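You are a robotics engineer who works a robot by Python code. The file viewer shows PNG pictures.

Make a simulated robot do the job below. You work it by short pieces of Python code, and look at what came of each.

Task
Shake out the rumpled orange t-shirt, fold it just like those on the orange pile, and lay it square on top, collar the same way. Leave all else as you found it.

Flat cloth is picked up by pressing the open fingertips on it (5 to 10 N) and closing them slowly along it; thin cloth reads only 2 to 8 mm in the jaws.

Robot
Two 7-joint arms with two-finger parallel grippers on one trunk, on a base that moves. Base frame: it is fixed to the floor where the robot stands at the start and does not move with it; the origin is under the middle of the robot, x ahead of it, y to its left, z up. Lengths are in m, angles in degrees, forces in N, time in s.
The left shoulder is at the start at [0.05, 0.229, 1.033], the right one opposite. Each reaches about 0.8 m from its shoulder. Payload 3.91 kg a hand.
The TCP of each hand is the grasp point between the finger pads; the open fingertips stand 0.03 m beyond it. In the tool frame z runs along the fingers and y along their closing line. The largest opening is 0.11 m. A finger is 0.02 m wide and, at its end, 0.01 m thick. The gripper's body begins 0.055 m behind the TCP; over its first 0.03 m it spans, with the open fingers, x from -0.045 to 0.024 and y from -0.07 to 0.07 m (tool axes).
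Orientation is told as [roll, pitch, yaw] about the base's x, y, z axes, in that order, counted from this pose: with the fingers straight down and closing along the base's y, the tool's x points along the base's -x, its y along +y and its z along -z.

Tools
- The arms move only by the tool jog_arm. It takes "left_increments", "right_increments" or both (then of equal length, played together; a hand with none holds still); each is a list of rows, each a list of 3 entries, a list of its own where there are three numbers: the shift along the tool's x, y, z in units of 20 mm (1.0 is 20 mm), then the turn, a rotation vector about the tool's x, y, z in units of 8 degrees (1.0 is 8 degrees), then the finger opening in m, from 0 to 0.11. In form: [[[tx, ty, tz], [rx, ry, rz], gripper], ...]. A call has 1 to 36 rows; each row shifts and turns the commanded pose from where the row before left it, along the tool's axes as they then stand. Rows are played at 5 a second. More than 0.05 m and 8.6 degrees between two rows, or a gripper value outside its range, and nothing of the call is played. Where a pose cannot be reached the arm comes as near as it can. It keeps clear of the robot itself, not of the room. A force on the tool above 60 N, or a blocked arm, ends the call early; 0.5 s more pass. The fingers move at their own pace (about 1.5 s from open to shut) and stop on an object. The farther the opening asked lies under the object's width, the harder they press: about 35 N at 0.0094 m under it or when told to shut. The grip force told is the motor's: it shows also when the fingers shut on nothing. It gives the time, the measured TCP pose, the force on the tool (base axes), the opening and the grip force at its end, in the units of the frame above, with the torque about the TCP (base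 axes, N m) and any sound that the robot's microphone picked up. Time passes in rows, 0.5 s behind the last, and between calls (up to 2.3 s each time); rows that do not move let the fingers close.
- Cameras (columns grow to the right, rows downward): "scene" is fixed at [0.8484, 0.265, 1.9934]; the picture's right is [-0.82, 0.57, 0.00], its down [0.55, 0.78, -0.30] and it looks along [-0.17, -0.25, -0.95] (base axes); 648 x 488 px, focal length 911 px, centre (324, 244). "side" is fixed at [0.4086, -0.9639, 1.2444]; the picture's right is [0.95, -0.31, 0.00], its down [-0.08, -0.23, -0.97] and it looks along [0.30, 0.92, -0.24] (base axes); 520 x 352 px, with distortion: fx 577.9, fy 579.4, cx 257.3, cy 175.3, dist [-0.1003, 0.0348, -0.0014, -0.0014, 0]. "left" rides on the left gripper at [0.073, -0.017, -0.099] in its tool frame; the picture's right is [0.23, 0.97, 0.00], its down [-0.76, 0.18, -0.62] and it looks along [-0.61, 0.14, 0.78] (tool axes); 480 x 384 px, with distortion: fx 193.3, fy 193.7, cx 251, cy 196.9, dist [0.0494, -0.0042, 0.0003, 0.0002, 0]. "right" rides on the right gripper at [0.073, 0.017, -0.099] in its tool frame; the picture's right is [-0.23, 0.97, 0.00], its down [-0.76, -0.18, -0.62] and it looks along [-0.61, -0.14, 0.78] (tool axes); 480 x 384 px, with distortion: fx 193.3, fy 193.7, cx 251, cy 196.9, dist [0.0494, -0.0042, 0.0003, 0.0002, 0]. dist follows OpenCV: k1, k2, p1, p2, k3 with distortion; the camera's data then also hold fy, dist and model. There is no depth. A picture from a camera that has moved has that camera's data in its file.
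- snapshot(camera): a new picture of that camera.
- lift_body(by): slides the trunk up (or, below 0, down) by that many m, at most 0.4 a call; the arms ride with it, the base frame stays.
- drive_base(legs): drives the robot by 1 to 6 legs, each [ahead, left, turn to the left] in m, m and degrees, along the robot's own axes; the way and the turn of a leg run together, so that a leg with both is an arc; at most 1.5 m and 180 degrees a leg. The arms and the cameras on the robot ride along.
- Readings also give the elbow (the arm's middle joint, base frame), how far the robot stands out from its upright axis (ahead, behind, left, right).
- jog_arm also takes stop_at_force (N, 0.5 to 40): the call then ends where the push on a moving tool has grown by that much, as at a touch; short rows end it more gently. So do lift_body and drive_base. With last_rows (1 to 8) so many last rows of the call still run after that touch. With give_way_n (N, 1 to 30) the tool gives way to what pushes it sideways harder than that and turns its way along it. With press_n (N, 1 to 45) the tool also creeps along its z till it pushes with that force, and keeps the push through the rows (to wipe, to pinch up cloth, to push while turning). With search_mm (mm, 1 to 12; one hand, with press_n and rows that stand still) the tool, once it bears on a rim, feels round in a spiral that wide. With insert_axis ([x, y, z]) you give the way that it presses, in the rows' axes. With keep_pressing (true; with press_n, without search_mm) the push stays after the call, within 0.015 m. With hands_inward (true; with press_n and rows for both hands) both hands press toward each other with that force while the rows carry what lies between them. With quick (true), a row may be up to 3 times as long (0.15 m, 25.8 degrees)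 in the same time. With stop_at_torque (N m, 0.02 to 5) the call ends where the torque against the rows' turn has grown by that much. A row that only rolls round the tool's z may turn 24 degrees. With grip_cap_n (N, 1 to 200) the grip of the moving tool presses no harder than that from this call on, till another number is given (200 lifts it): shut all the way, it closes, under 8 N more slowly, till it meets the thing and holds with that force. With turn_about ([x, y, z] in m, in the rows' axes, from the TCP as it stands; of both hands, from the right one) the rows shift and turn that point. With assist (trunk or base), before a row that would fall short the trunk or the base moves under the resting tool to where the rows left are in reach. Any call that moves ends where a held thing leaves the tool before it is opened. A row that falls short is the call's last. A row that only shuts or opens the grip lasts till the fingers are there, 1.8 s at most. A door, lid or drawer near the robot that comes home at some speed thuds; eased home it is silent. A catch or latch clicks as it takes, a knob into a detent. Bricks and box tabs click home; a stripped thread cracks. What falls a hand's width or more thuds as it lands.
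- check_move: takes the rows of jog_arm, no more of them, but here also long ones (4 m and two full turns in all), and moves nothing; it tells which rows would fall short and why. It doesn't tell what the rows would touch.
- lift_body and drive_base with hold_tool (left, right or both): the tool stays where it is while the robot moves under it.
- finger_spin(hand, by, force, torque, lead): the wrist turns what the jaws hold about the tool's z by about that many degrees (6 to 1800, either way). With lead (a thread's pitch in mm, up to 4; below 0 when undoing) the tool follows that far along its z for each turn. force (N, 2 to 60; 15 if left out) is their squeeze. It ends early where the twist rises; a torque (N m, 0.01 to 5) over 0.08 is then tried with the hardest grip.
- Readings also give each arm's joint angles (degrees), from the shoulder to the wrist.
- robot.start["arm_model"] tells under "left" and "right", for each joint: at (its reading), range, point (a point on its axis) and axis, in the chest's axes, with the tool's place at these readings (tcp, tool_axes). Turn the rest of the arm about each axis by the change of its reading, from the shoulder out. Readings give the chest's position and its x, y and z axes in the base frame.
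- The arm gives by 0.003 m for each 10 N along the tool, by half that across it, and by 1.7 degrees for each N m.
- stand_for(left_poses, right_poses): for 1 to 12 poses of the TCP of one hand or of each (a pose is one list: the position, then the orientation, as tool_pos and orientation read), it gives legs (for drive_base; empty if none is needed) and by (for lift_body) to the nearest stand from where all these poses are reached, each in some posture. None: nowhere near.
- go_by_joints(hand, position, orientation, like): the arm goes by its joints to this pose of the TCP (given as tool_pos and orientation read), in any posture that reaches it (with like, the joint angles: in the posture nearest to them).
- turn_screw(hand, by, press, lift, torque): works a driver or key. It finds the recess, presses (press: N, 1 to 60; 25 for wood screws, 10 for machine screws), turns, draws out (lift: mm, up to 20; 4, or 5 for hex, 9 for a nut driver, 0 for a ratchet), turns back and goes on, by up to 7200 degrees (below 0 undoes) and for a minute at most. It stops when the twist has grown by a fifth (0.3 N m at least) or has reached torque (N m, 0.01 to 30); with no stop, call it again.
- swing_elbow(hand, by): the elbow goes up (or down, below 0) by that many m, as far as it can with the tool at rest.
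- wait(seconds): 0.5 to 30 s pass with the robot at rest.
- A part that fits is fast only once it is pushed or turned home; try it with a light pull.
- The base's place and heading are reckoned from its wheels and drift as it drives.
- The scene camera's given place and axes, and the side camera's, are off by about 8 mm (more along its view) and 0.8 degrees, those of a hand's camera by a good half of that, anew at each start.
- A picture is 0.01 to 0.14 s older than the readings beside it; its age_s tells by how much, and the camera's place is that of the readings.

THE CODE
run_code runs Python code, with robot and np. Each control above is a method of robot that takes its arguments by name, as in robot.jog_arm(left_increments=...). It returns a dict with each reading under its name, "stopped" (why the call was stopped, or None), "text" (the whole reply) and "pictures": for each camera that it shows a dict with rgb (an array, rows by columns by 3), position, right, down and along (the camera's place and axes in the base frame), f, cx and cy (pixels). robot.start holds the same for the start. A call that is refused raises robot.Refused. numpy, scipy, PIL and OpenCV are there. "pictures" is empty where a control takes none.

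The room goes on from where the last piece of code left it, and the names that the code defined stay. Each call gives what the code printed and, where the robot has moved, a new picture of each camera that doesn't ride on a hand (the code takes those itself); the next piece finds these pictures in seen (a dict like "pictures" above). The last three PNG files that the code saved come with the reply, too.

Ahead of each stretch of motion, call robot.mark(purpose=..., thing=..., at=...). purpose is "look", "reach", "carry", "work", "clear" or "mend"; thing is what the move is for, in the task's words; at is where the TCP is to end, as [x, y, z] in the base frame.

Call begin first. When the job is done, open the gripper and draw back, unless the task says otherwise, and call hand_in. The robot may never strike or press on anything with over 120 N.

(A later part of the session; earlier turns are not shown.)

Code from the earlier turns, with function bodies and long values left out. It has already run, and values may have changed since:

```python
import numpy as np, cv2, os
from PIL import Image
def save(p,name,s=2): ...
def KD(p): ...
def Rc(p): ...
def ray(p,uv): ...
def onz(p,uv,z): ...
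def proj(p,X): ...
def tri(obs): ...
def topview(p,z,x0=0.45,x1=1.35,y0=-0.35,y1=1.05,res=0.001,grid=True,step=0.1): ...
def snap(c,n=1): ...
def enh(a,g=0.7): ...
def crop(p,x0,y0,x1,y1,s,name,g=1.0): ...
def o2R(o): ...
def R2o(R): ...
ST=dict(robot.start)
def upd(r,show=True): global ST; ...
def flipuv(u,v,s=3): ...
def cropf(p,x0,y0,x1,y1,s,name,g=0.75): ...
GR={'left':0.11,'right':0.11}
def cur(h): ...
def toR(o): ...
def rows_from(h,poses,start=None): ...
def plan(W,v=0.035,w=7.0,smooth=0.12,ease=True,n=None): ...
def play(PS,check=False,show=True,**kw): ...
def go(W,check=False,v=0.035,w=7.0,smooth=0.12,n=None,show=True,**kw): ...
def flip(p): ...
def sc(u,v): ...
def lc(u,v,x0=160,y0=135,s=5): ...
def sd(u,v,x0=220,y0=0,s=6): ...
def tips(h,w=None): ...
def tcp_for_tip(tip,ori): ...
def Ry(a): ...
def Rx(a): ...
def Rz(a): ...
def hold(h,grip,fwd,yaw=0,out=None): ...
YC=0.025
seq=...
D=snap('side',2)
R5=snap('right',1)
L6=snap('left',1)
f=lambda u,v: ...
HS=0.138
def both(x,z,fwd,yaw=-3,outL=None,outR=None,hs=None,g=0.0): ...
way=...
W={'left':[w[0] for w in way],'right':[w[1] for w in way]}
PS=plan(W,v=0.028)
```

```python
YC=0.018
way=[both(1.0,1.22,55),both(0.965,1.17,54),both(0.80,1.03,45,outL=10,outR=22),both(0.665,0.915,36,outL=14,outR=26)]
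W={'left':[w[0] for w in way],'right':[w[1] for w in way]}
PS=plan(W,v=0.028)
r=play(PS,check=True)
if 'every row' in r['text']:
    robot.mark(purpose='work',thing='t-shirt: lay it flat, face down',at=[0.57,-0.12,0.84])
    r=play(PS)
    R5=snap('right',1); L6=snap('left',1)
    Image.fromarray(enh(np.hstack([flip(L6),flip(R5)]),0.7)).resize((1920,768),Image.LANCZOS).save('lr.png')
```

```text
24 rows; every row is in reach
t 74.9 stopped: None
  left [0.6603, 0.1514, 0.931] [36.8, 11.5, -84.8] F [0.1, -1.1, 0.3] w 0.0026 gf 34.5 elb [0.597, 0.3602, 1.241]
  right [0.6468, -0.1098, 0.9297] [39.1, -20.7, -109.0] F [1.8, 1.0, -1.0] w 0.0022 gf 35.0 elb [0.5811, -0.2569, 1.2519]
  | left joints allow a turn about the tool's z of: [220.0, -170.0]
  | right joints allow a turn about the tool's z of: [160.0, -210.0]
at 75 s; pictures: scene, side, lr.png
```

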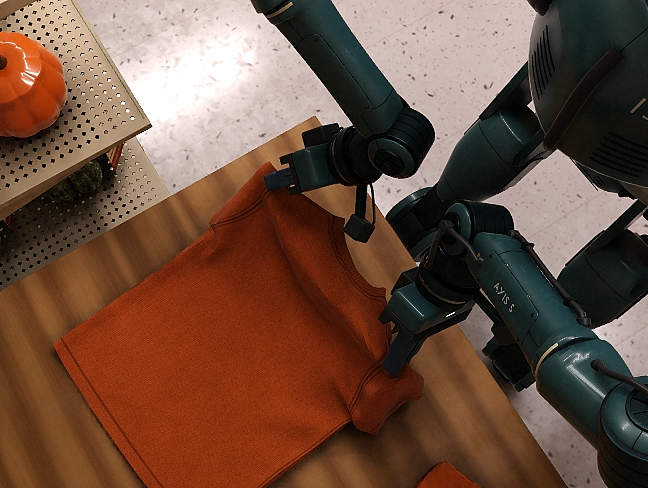

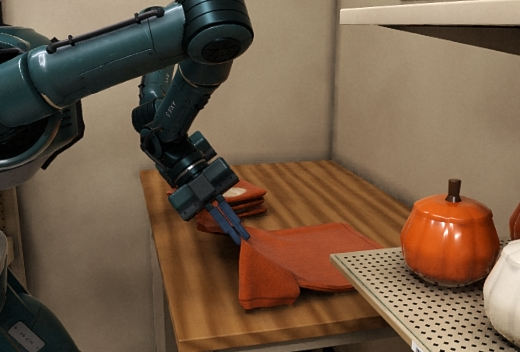

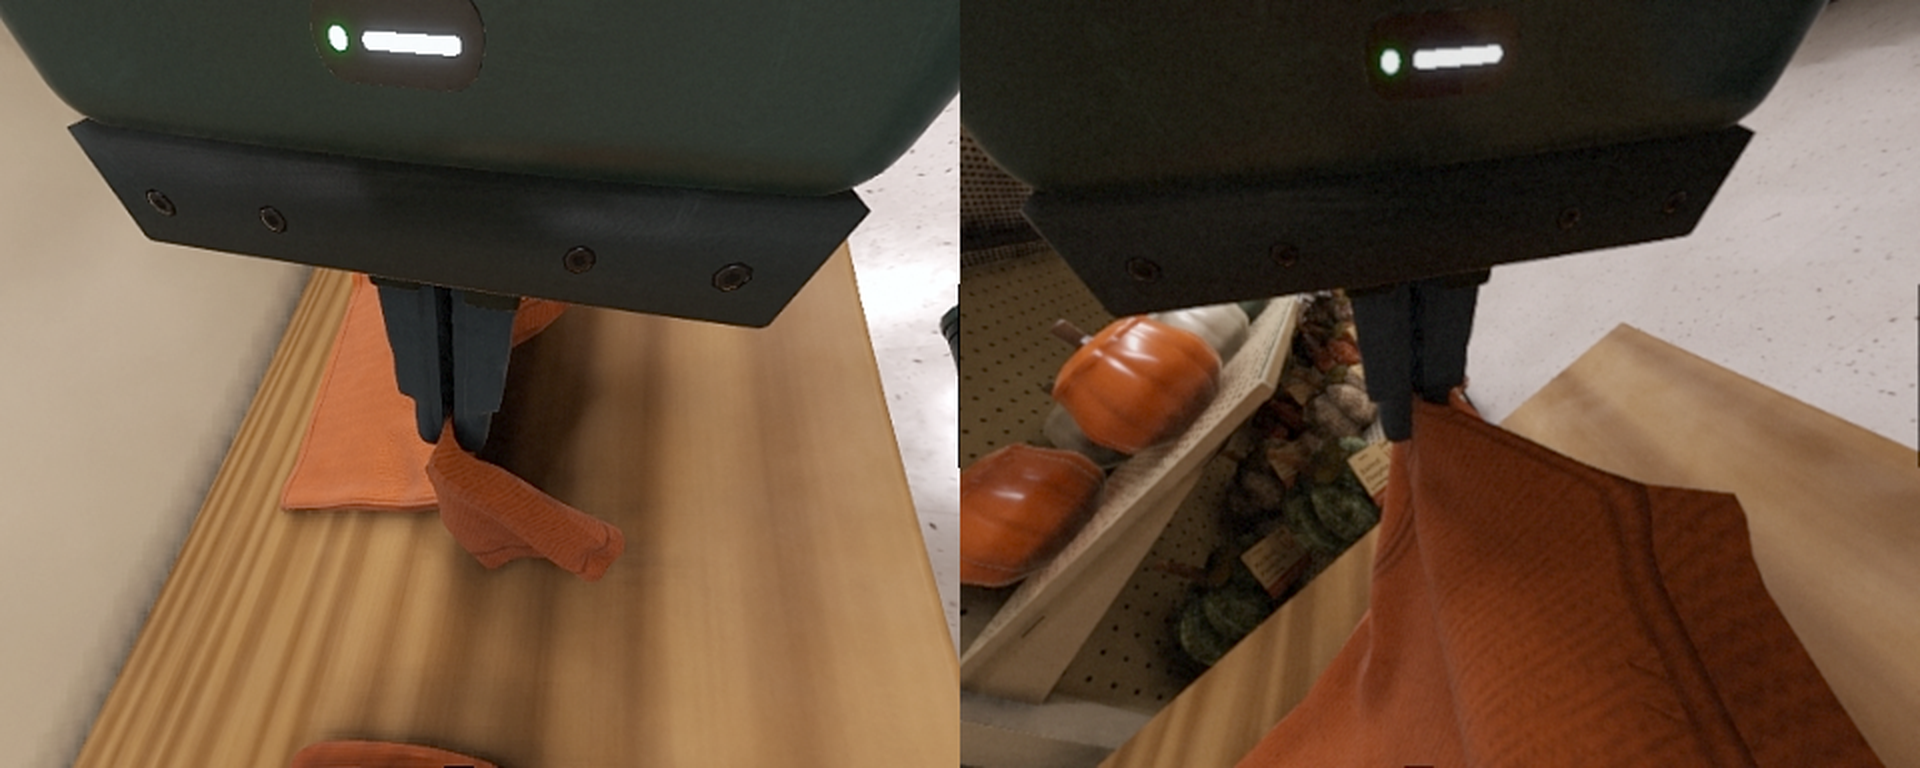

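```python
S=snap('scene');D=snap('side',2);L6=snap('left')
print('L cuff top',tri([(L6,flipuv(598,580,2)),(S,(422,396))]),onz(L6,flipuv(598,580,2),0.803))
print('L cuff bot',tri([(L6,flipuv(492,570,2)),(S,(375,433))]),onz(L6,flipuv(492,570,2),0.803))
for uv in[(243,309),(292,305)]: print('R cuff',onz(D,uv,0.802))
print('hem R',onz(S,(55,346),0.803))
crop(D,200,190,360,330,7,'a.png',0.65); crop(S,190,140,450,460,4,'b.png',0.65)
```

```text
L cuff top (array([0.652 , 0.1993, 0.8341]), [0.0022, 0.0022]) [0.6642 0.1962 0.803 ]
L cuff bot (array([0.7248, 0.2022, 0.8039]), [0.0009, 0.0009]) [0.7255 0.2013 0.803 ]
R cuff [ 0.6518 -0.1374  0.802 ]
R cuff [ 0.7334 -0.1491  0.802 ]
hem R [ 1.0047 -0.1323  0.803 ]
at 76 s; pictures: a.png, b.png
```

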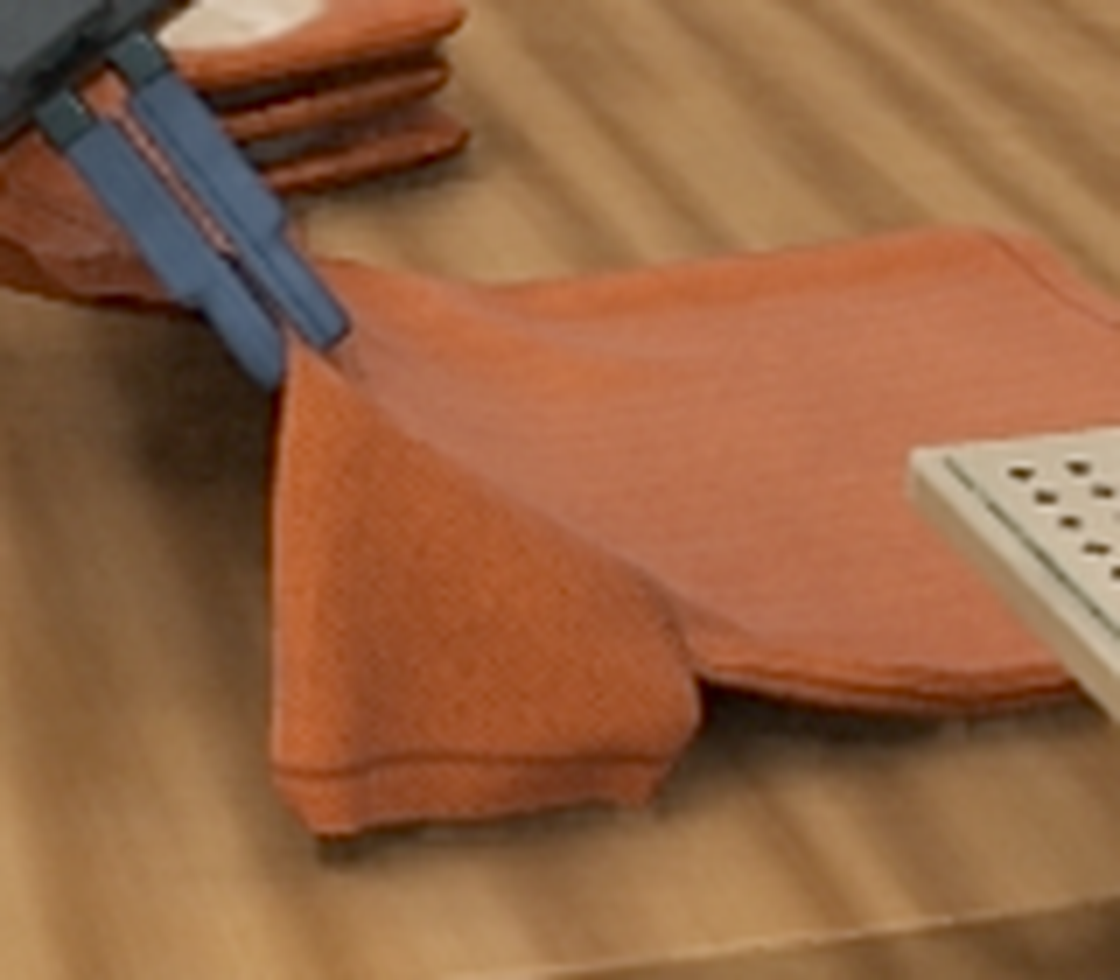

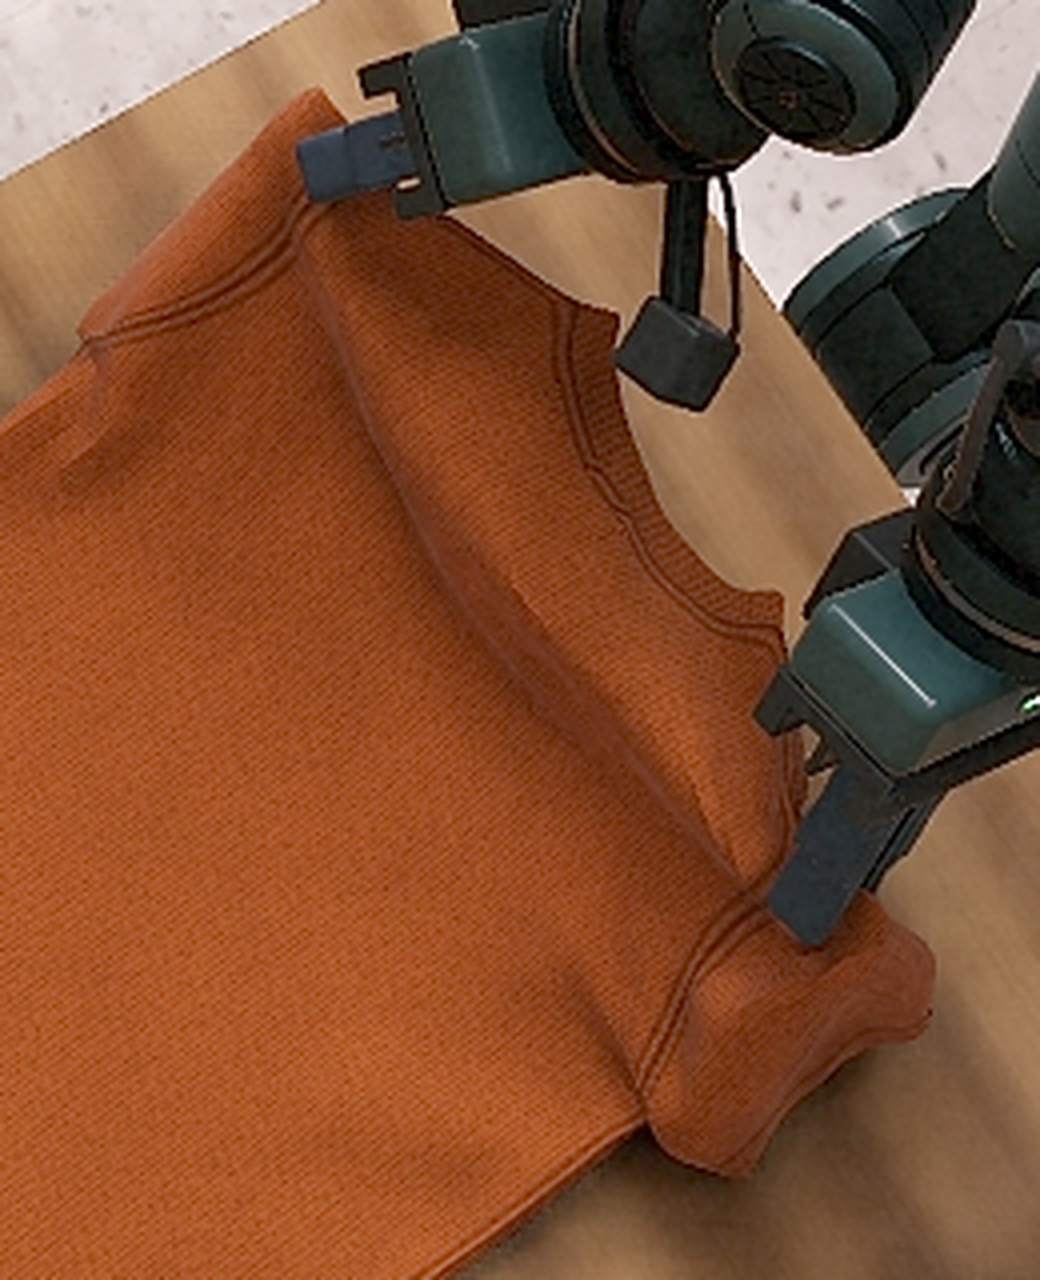

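```python
W={'left':[hold('left',[0.662,0.195,0.925],35,-3,14)+(0,),hold('left',[0.64,0.2,0.92],33,-3,14)+(0,)],
   'right':[hold('right',[0.648,-0.08,0.908],35,-3,28)+(0,),hold('right',[0.625,-0.068,0.862],33,-3,30)+(0,)]}
PS=plan(W,v=0.014)
r=play(PS,check=True)
r=play(PS)
S=snap('scene');D=snap('side',1);L6=snap('left')
crop(D,180,190,360,330,6,'a.png',0.65); crop(S,190,140,480,460,4,'b.png',0.65); save(enh(flip(L6),0.7),'l.png',2)
```

```text
9 rows; every row is in reach
t 78.0 stopped: None
  left [0.629, 0.1958, 0.9363] [34.1, 11.4, -85.1] F [0.2, -1.3, -0.3] w 0.0026 gf 34.8 elb [0.5812, 0.403, 1.2519]
  right [0.6161, -0.0578, 0.8771] [36.5, -24.7, -110.1] F [1.8, 0.9, -0.7] w 0.0022 gf 34.6 elb [0.611, -0.183, 1.1999]
  | left joints allow a turn about the tool's z of: [220.0, -170.0]
  | right joints allow a turn about the tool's z of: [140.0, -220.0]
at 78 s; pictures: scene, side, a.png, b.png, l.png
```

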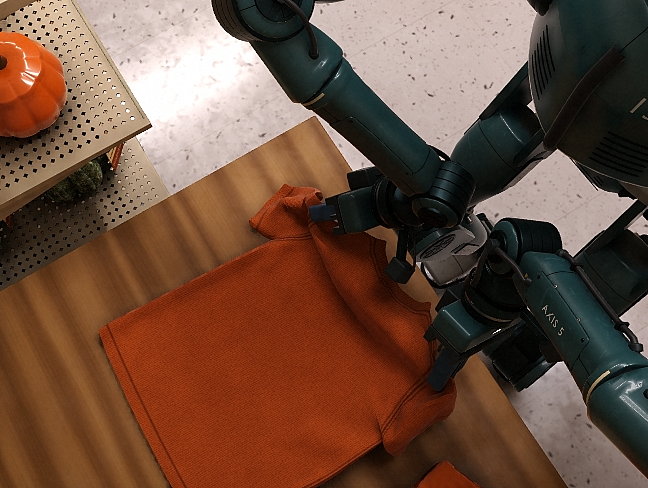

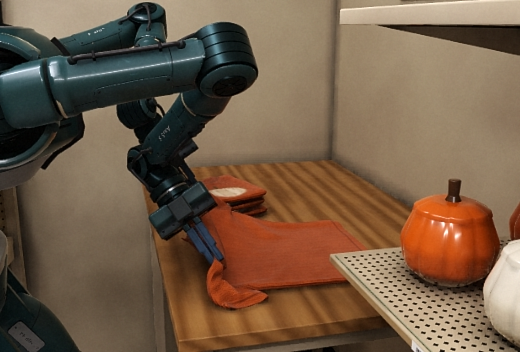

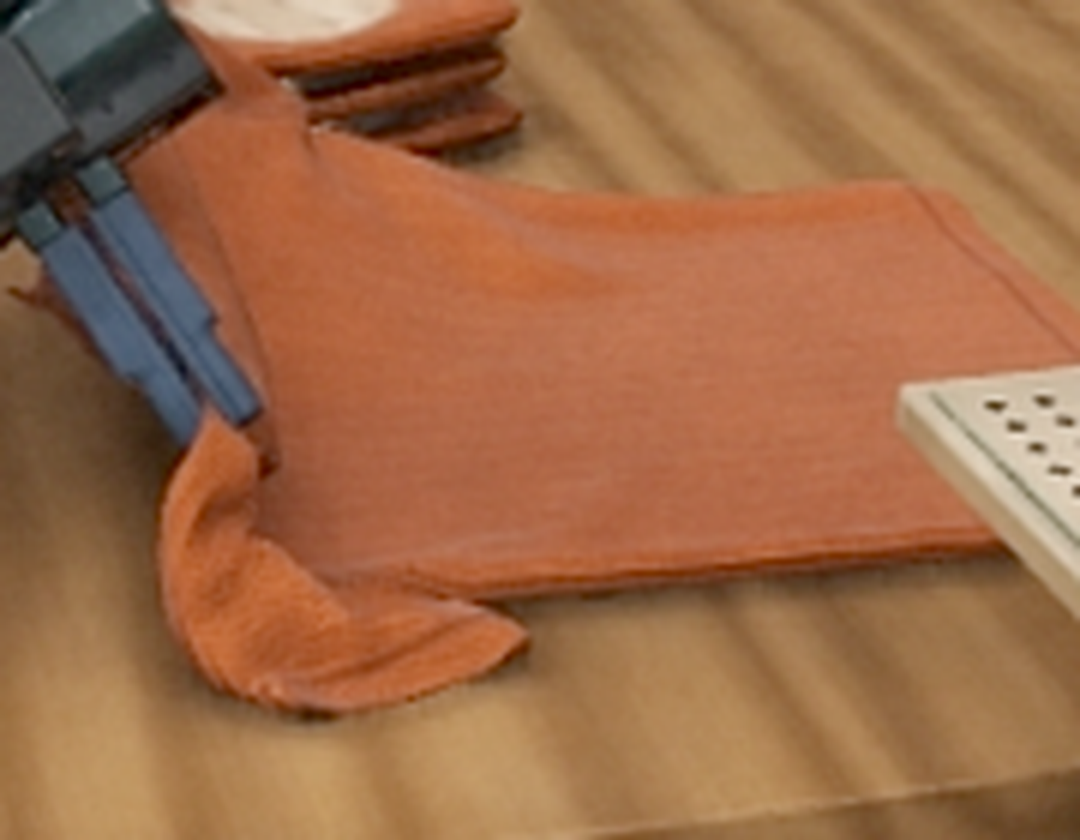

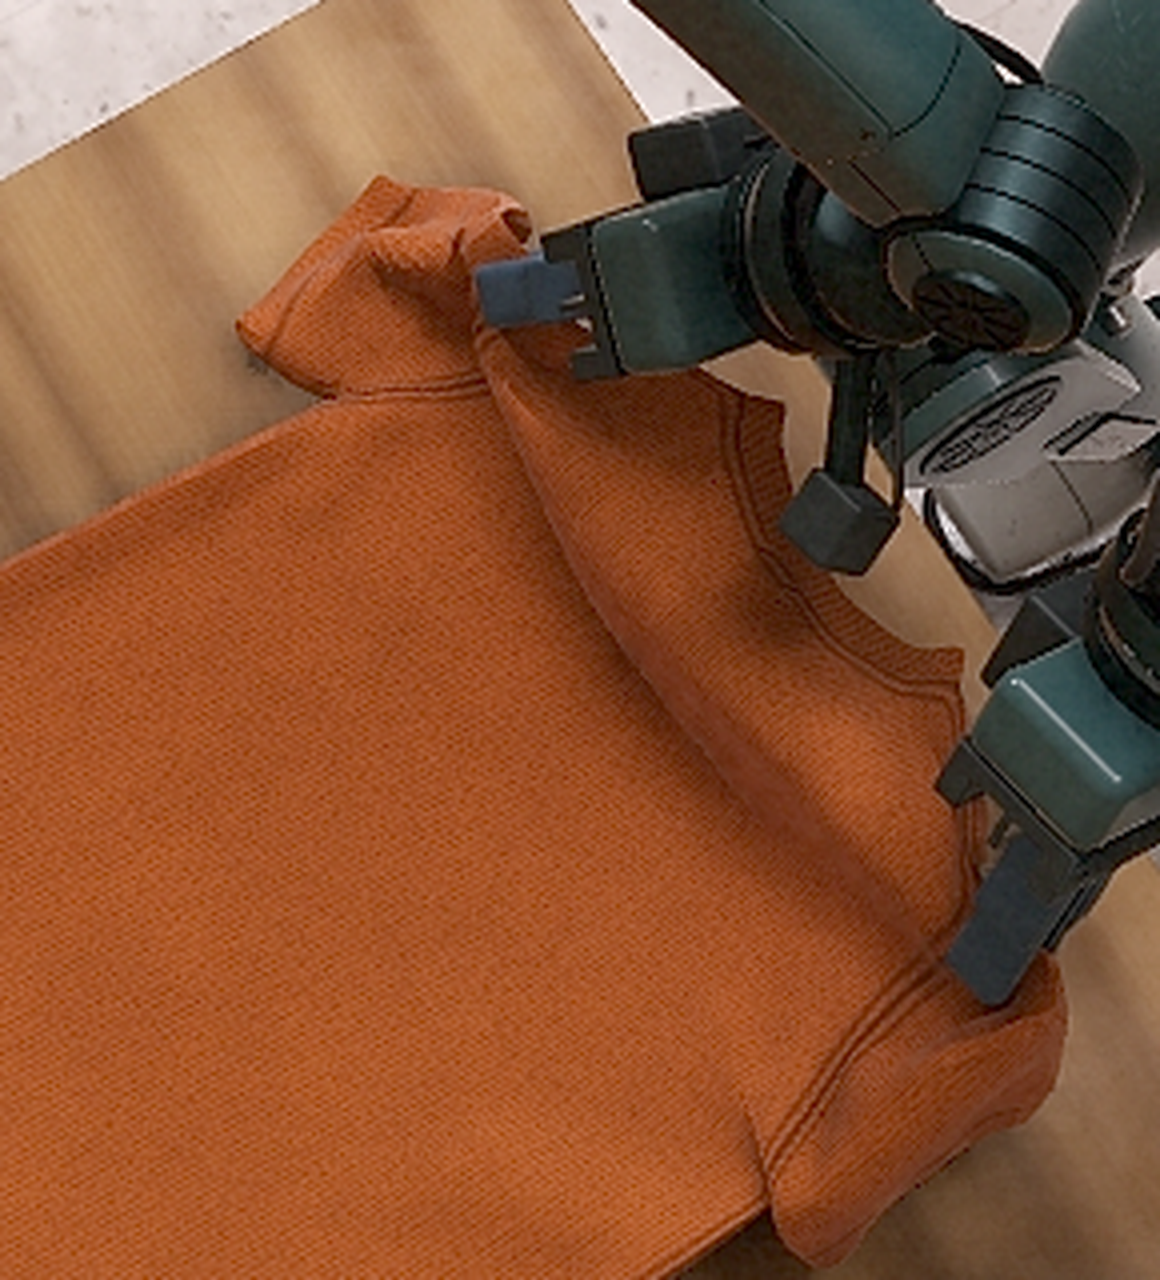

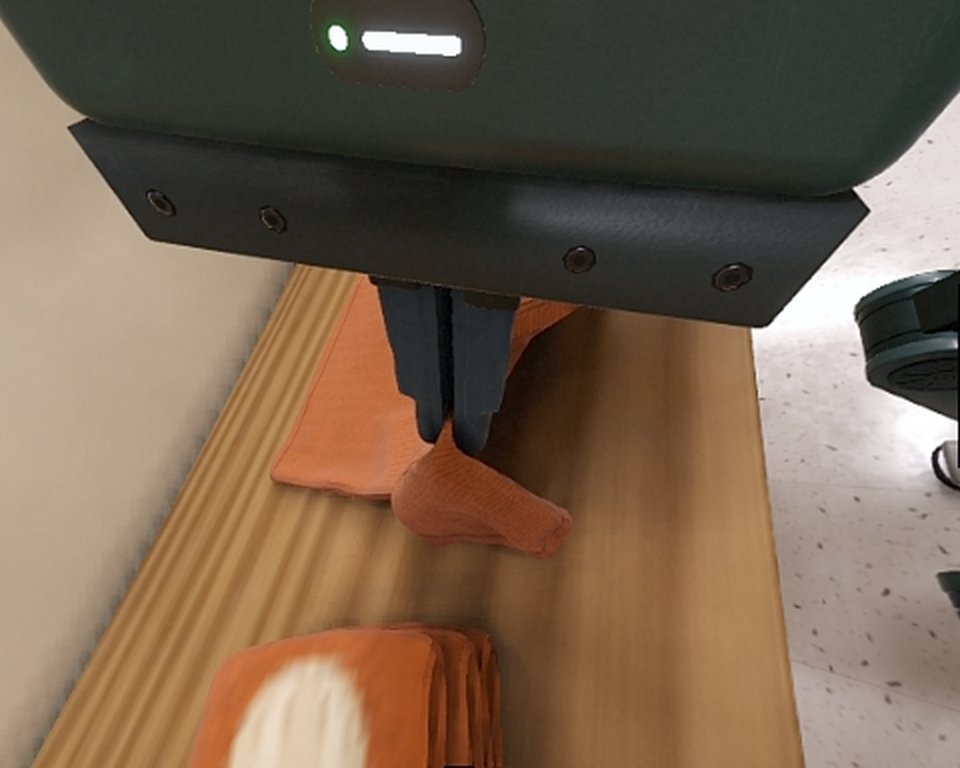

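```python
W={'left':[hold('left',[0.63,0.185,0.897],32,-3,16)+(0,),hold('left',[0.612,0.156,0.872],30,-3,18)+(0,),hold('left',[0.588,0.154,0.825],26,-3,16)+(0,)],
   'right':[hold('right',[0.618,-0.085,0.852],32,-3,28)+(0,),hold('right',[0.598,-0.116,0.838],30,-3,26)+(0,),hold('right',[0.573,-0.121,0.823],26,-3,22)+(0,)]}
PS=plan(W,v=0.012)
r=play(PS,check=True)
if 'every row' in r['text']: r=play(PS)
S=snap('scene');D=snap('side',1);L6=snap('left')
crop(D,150,190,360,340,6,'a.png',0.65); crop(S,190,120,500,460,4,'b.png',0.65); save(enh(flip(L6),0.7),'l.png',2)
```

```text
12 rows; every row is in reach
t 81.2 stopped: None
  left [0.579, 0.1488, 0.8417] [26.8, 14.4, -85.8] F [0.1, -1.2, 0.4] w 0.0026 gf 35.2 elb [0.6151, 0.3179, 1.176]
  right [0.5657, -0.1129, 0.8396] [28.0, -20.0, -103.3] F [1.4, 0.9, -0.8] w 0.0022 gf 35.0 elb [0.596, -0.266, 1.161]
  | left joints allow a turn about the tool's z of: [190.0, -160.0]
  | right joints allow a turn about the tool's z of: [160.0, -220.0]
at 81 s; pictures: scene, side, a.png, b.png, l.png
```

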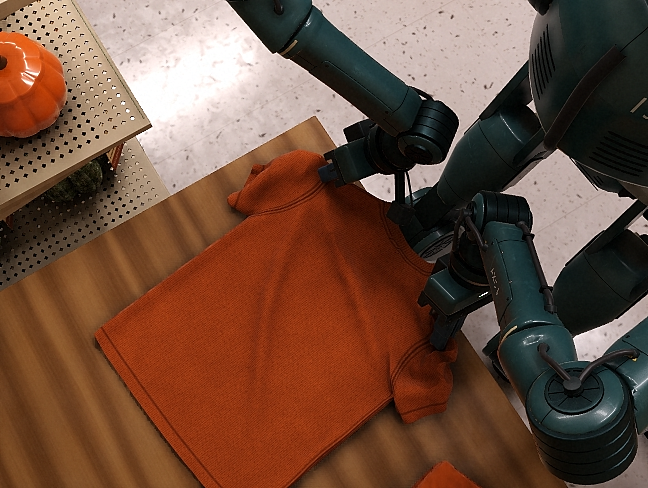

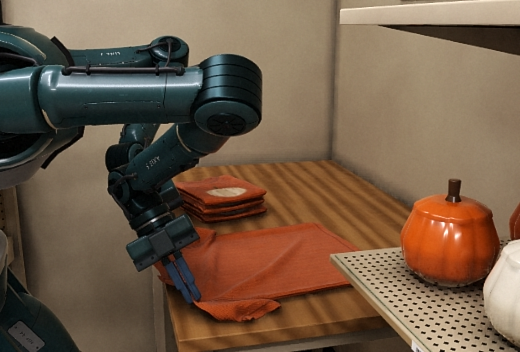

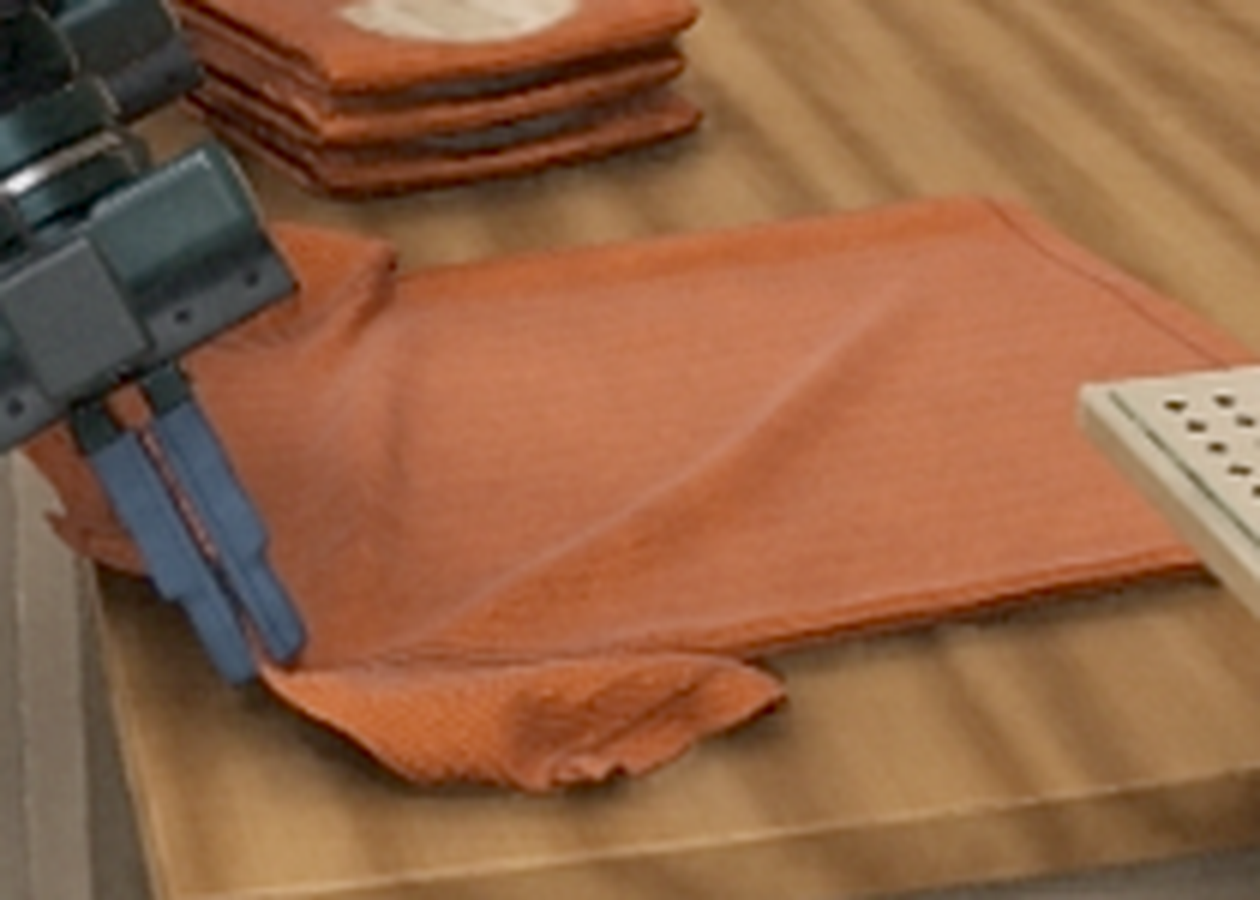

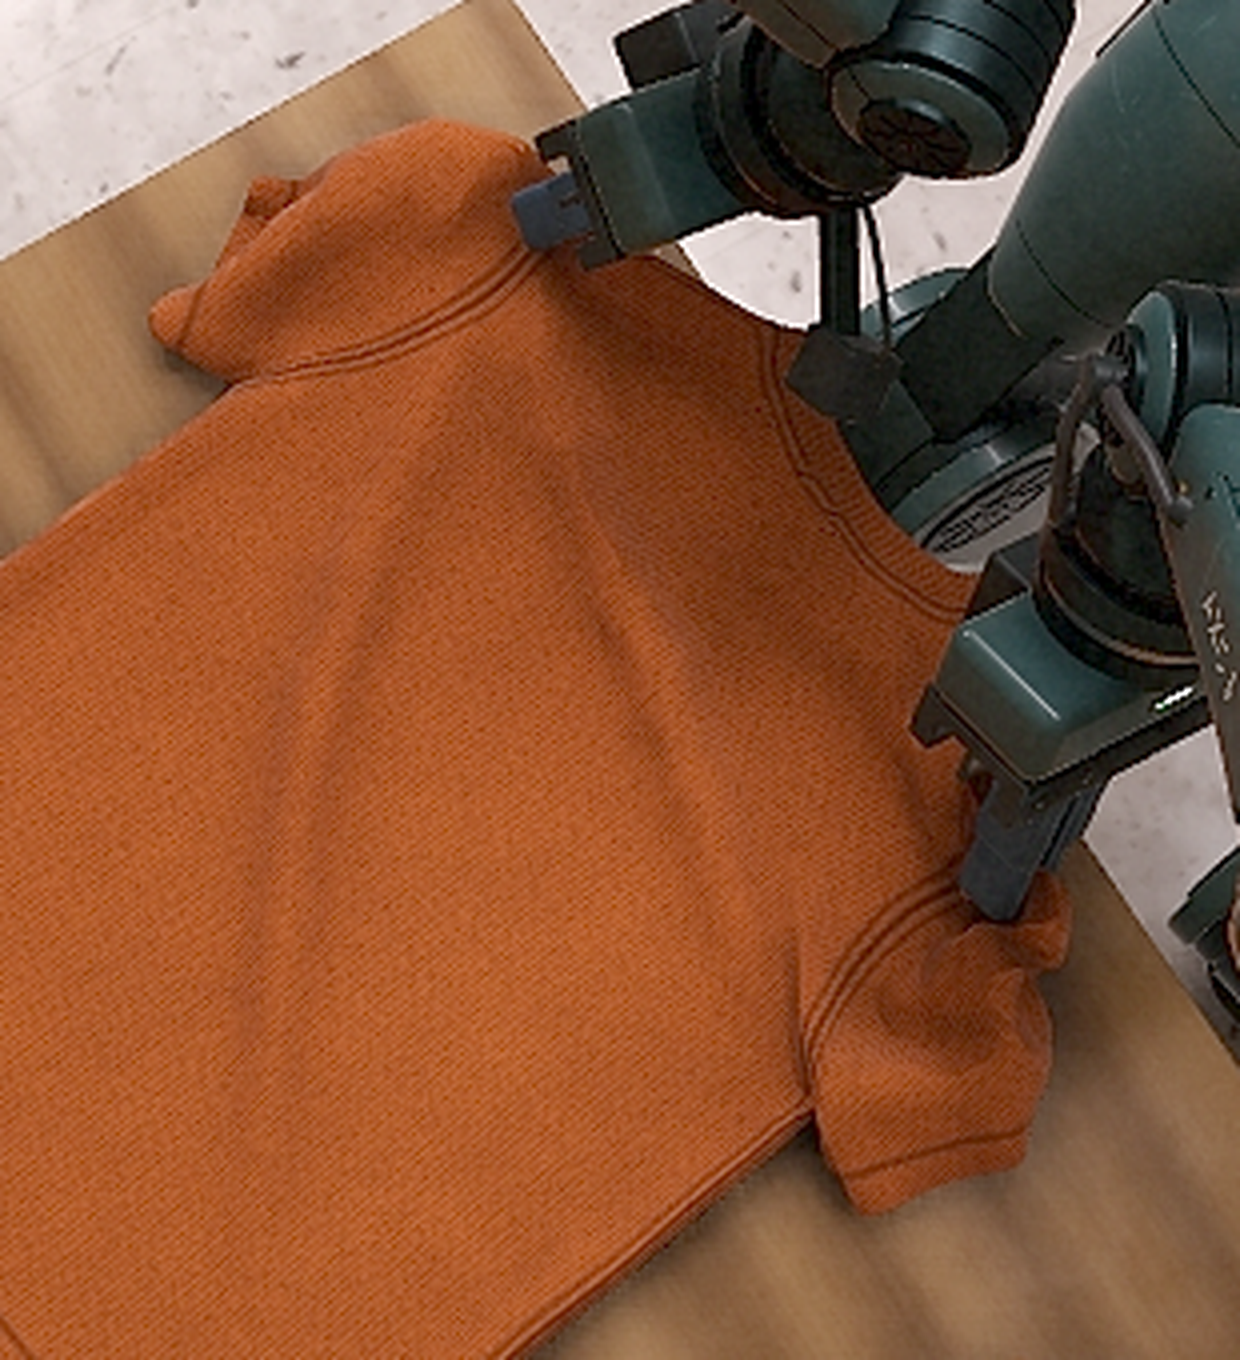

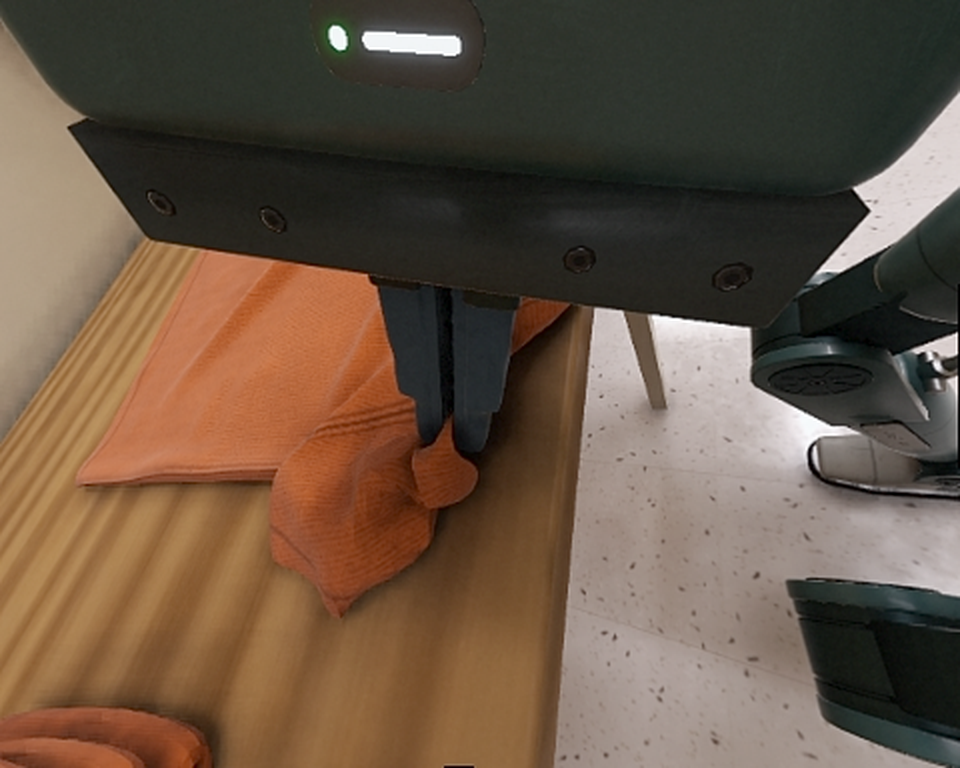

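```python
def tv(p,name,z=0.805,x0=0.48,x1=1.02,y0=-0.27,y1=0.33,res=0.0005,g=0.7):
    Image.fromarray(enh(topview(p,z,x0,x1,y0,y1,res,step=0.05),g)).save(name)
tv(S,'a.png')
print(onz(L6,flipuv(78,484,2),0.803), onz(S,(96,335),0.803))
print('edge by left cam',onz(L6,flipuv(588,330,2),0.80),onz(L6,flipuv(555,760,2),0.80))
```

```text
[0.9333 0.2003 0.803 ] [ 0.9526 -0.1138  0.803 ]
edge by left cam [0.549  0.1085 0.8   ] [0.5537 0.2409 0.8   ]
at 81 s; pictures: a.png
```

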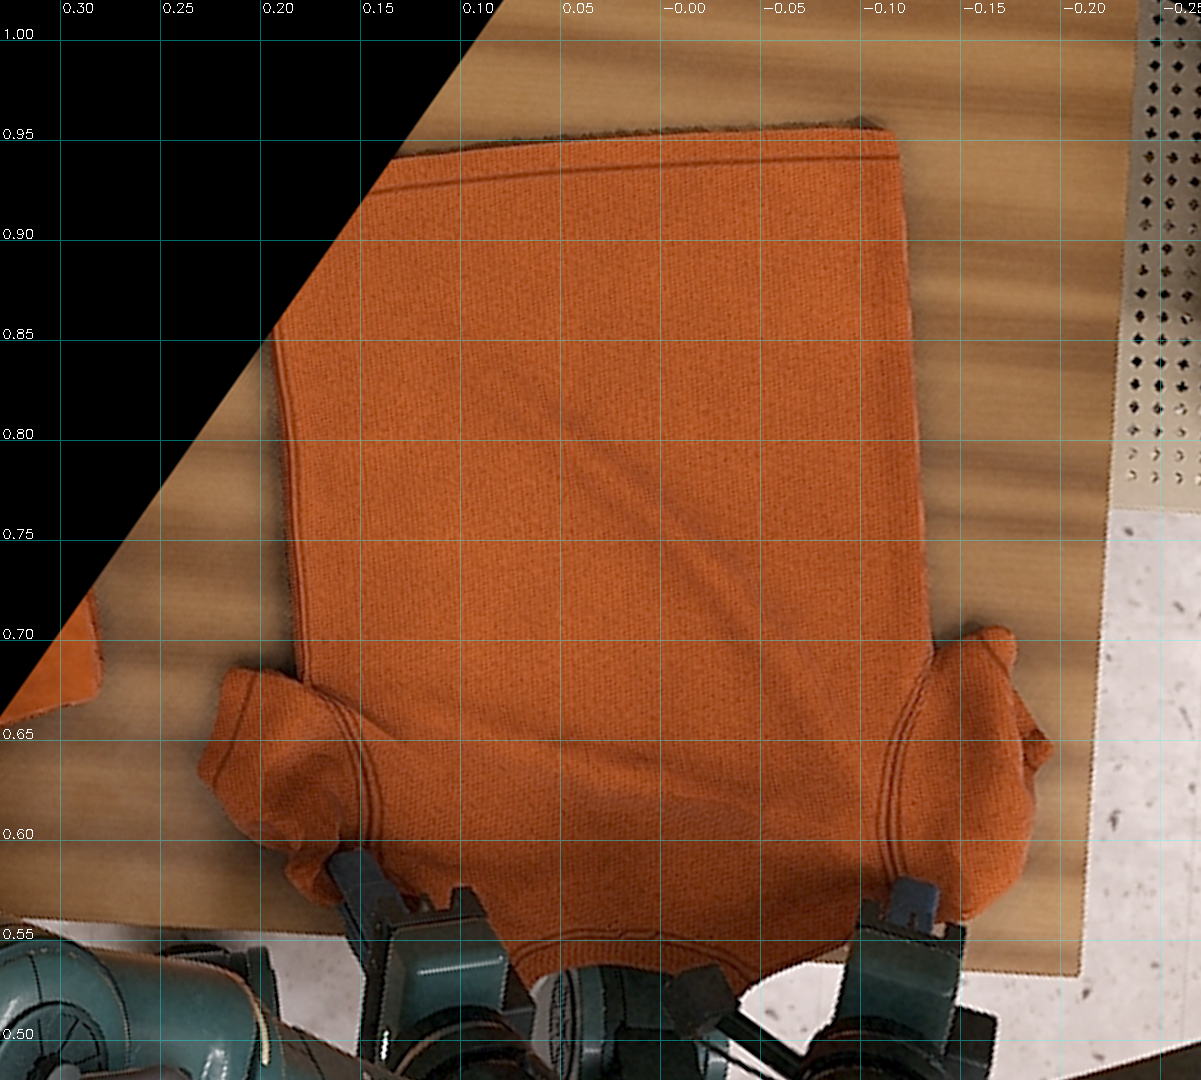

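```python
W={'left':[hold('left',[0.565,0.153,0.824],26,2,12)+(0,)],'right':[hold('right',[0.576,-0.121,0.824],26,2,18)+(0,)]}
PS=plan(W,v=0.01)
r=play(PS,check=True)
ends={h:PS[h][-1] for h in PS}
for h in PS:
    p,R,g=ends[h]
    PS[h]=PS[h]+[(p,R,0.0),(p-R[:,2]*0.002,R,0.024),(p-R[:,2]*0.005,R,0.024),(p-R[:,2]*0.015,R,0.024),(p-R[:,2]*0.032+np.array([0,0,0.002]),R,0.024),(p-R[:,2]*0.045+np.array([0.005,0,0.012]),R,0.024)]
r=play(PS,check=True)
```

```text
4 rows; every row is in reach
10 rows; right hand would fall short: row 10 (row 10: joint 4 at its end (1 is at the shoulder); short by 0.011 m and 0.0 degrees; the last pose is in reach with the trunk moved by 0.05 m; with assist the robot looks for a place from which the rows are in reach)
at 81 s; pictures: scene, side
```

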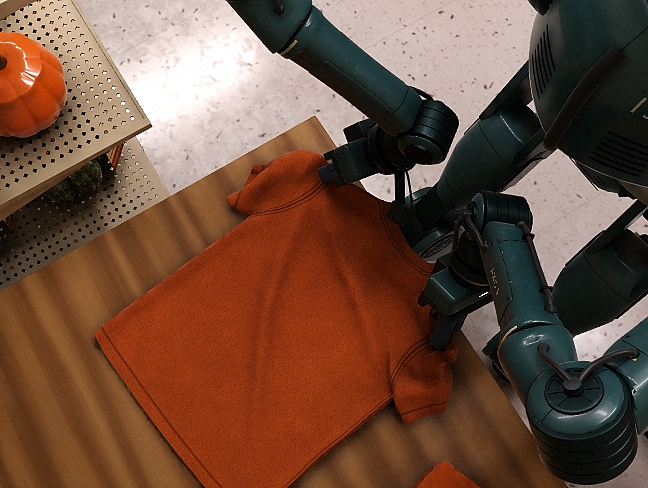

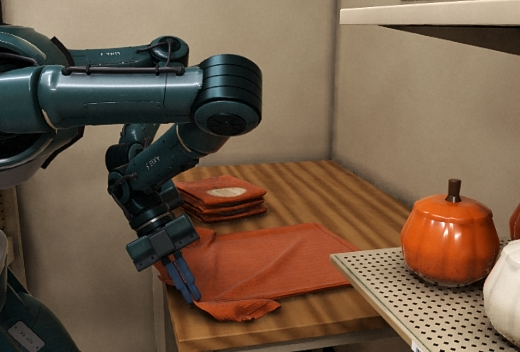

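```python
def chain(PS,W,**kw):
    """append a planned stretch that starts where PS ends"""
    sv={h:(ST[h+'_tool_pos'],ST[h+'_orientation'],GR[h]) for h in PS}
    for h in PS:
        p,R,g=PS[h][-1]; ST[h+'_tool_pos']=p; ST[h+'_orientation']=R2o(R); GR[h]=g
    Q=plan(W,**kw)
    for h in PS: ST[h+'_tool_pos'],ST[h+'_orientation'],GR[h]=sv[h]
    return {h:PS[h]+Q[h] for h in PS}
PS={h:PS[h][:-1] for h in PS}
PS=chain(PS,{'left':[([0.575,0.17,0.92],[12,0,-70],0.035),([0.60,0.24,0.96],[0,-5,-30],0.04)],
             'right':[([0.575,-0.10,0.92],[14,0,-110],0.035),([0.59,-0.03,0.96],[0,5,-140],0.04)]},w=8)
r=play(PS,check=True)
if 'every row' in r['text']:
    robot.mark(purpose='clear',thing='t-shirt laid flat',at=[0.60,0.24,0.96])
    r=play(PS)
    S=snap('scene',2);D=snap('side',1);L6=snap('left');R6=snap('right')
    tv(S,'a.png'); save(enh(flip(L6),0.7),'l.png',3)
```

```text
19 rows; every row is in reach
t 85.6 stopped: None
  left [0.6008, 0.2404, 0.9607] [-0.2, -5.0, -29.9] F [0.0, -0.8, 0.1] w 0.0377 gf 0.2 elb [0.5051, 0.5329, 1.2051]
  right [0.5903, -0.0307, 0.961] [0.0, 4.9, -140.1] F [-0.2, -0.1, -0.1] w 0.0389 gf 0.0 elb [0.553, -0.3351, 1.21]
  | left joints allow a turn about the tool's z of: [220.0, -120.0]
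  | right joints allow a turn about the tool's z of: [120.0, -220.0]
at 86 s; pictures: scene, side, a.png, l.png
```

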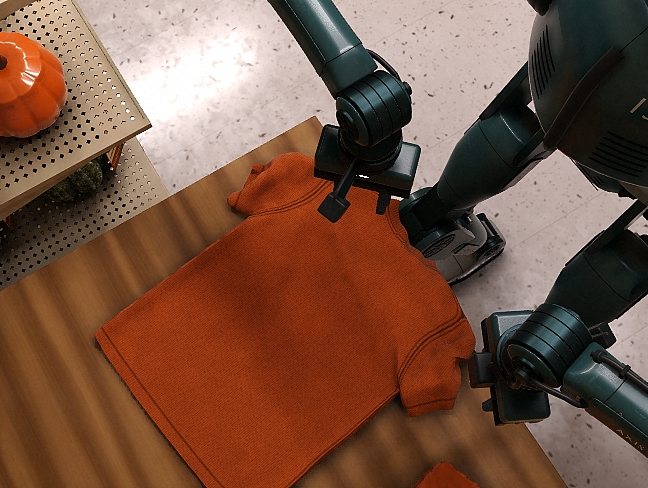

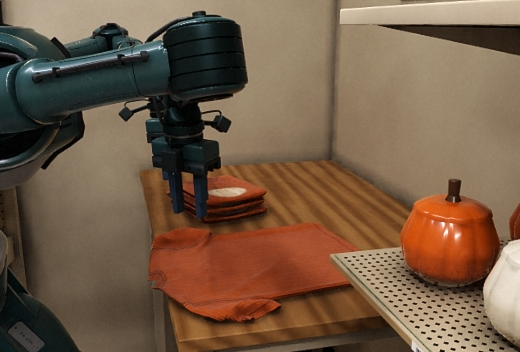

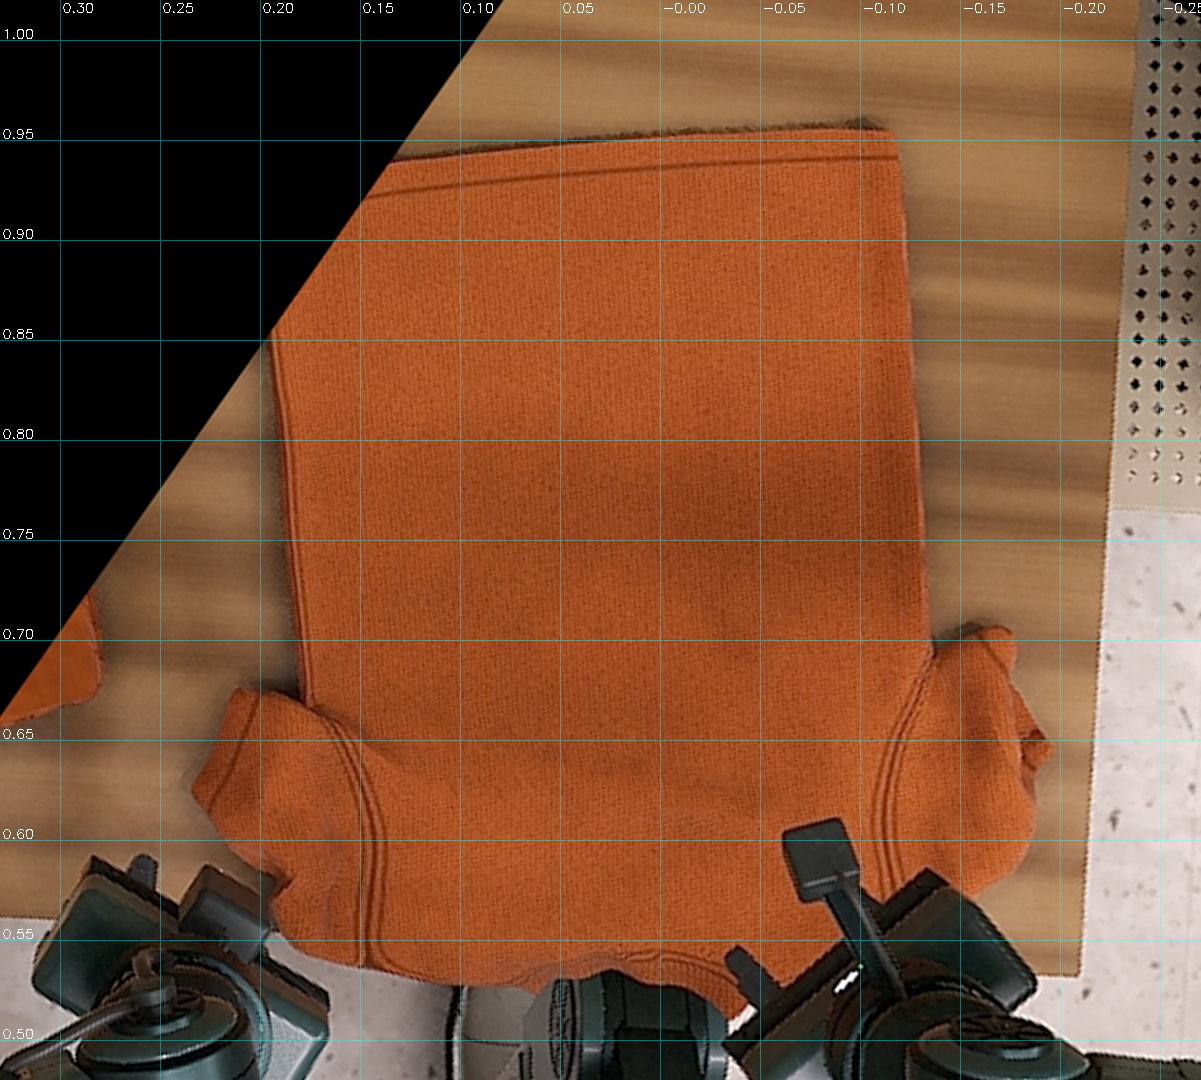

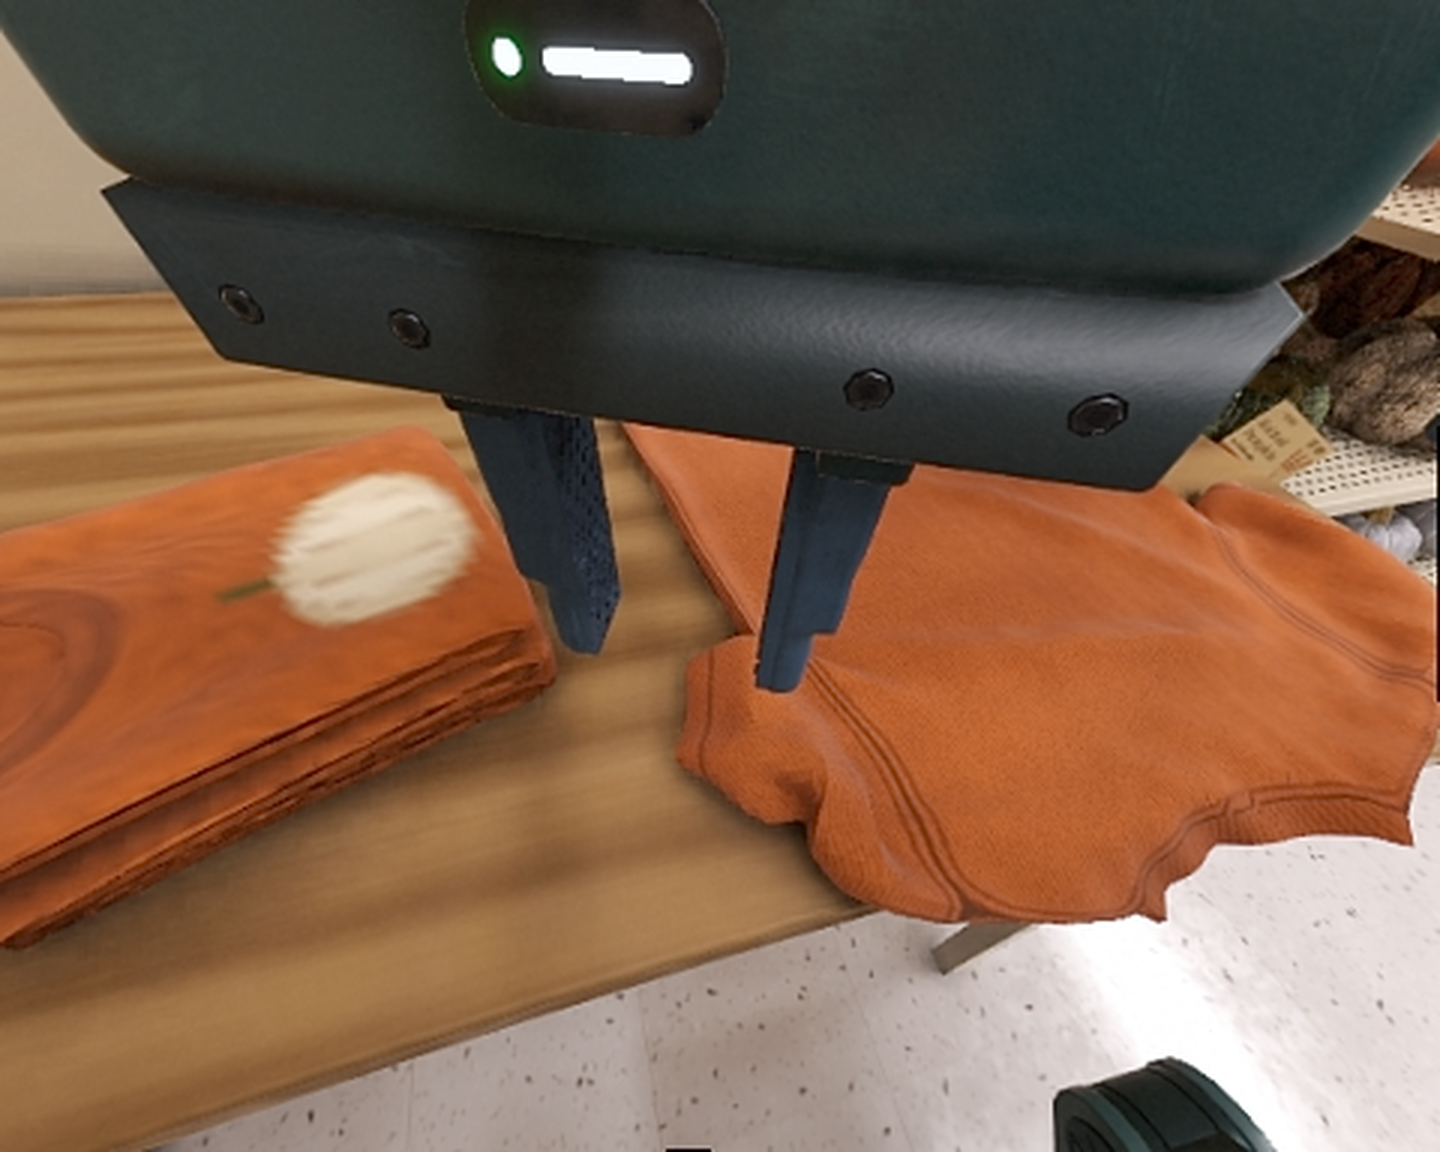

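```python
L6=snap('left',6); cropf(L6,0,135,200,325,7,'a.png',0.55)
tv(L6,'b.png',z=0.864,x0=0.58,x1=0.9,y0=0.22,y1=0.56,res=0.0003)
for n,uv in [('neck L',(1165,920)),('neck R',(1412,845)),('tip L',(962,920)),('back neck',(1260,842))]:
    print(n,onz(L6,flipuv(*uv),0.80),onz(L6,flipuv(*uv),0.785))
crop(snap('side',4),135,205,300,335,7,'c.png',0.65)
```

```text
neck L [0.5231 0.0714 0.8   ] [0.5232 0.0599 0.785 ]
neck R [ 0.519  -0.0455  0.8   ] [ 0.5189 -0.0639  0.785 ]
tip L [0.5429 0.1445 0.8   ] [0.5441 0.1374 0.785 ]
back neck [0.535  0.0112 0.8   ] [ 0.5358 -0.0038  0.785 ]
at 86 s; pictures: a.png, b.png, c.png
```

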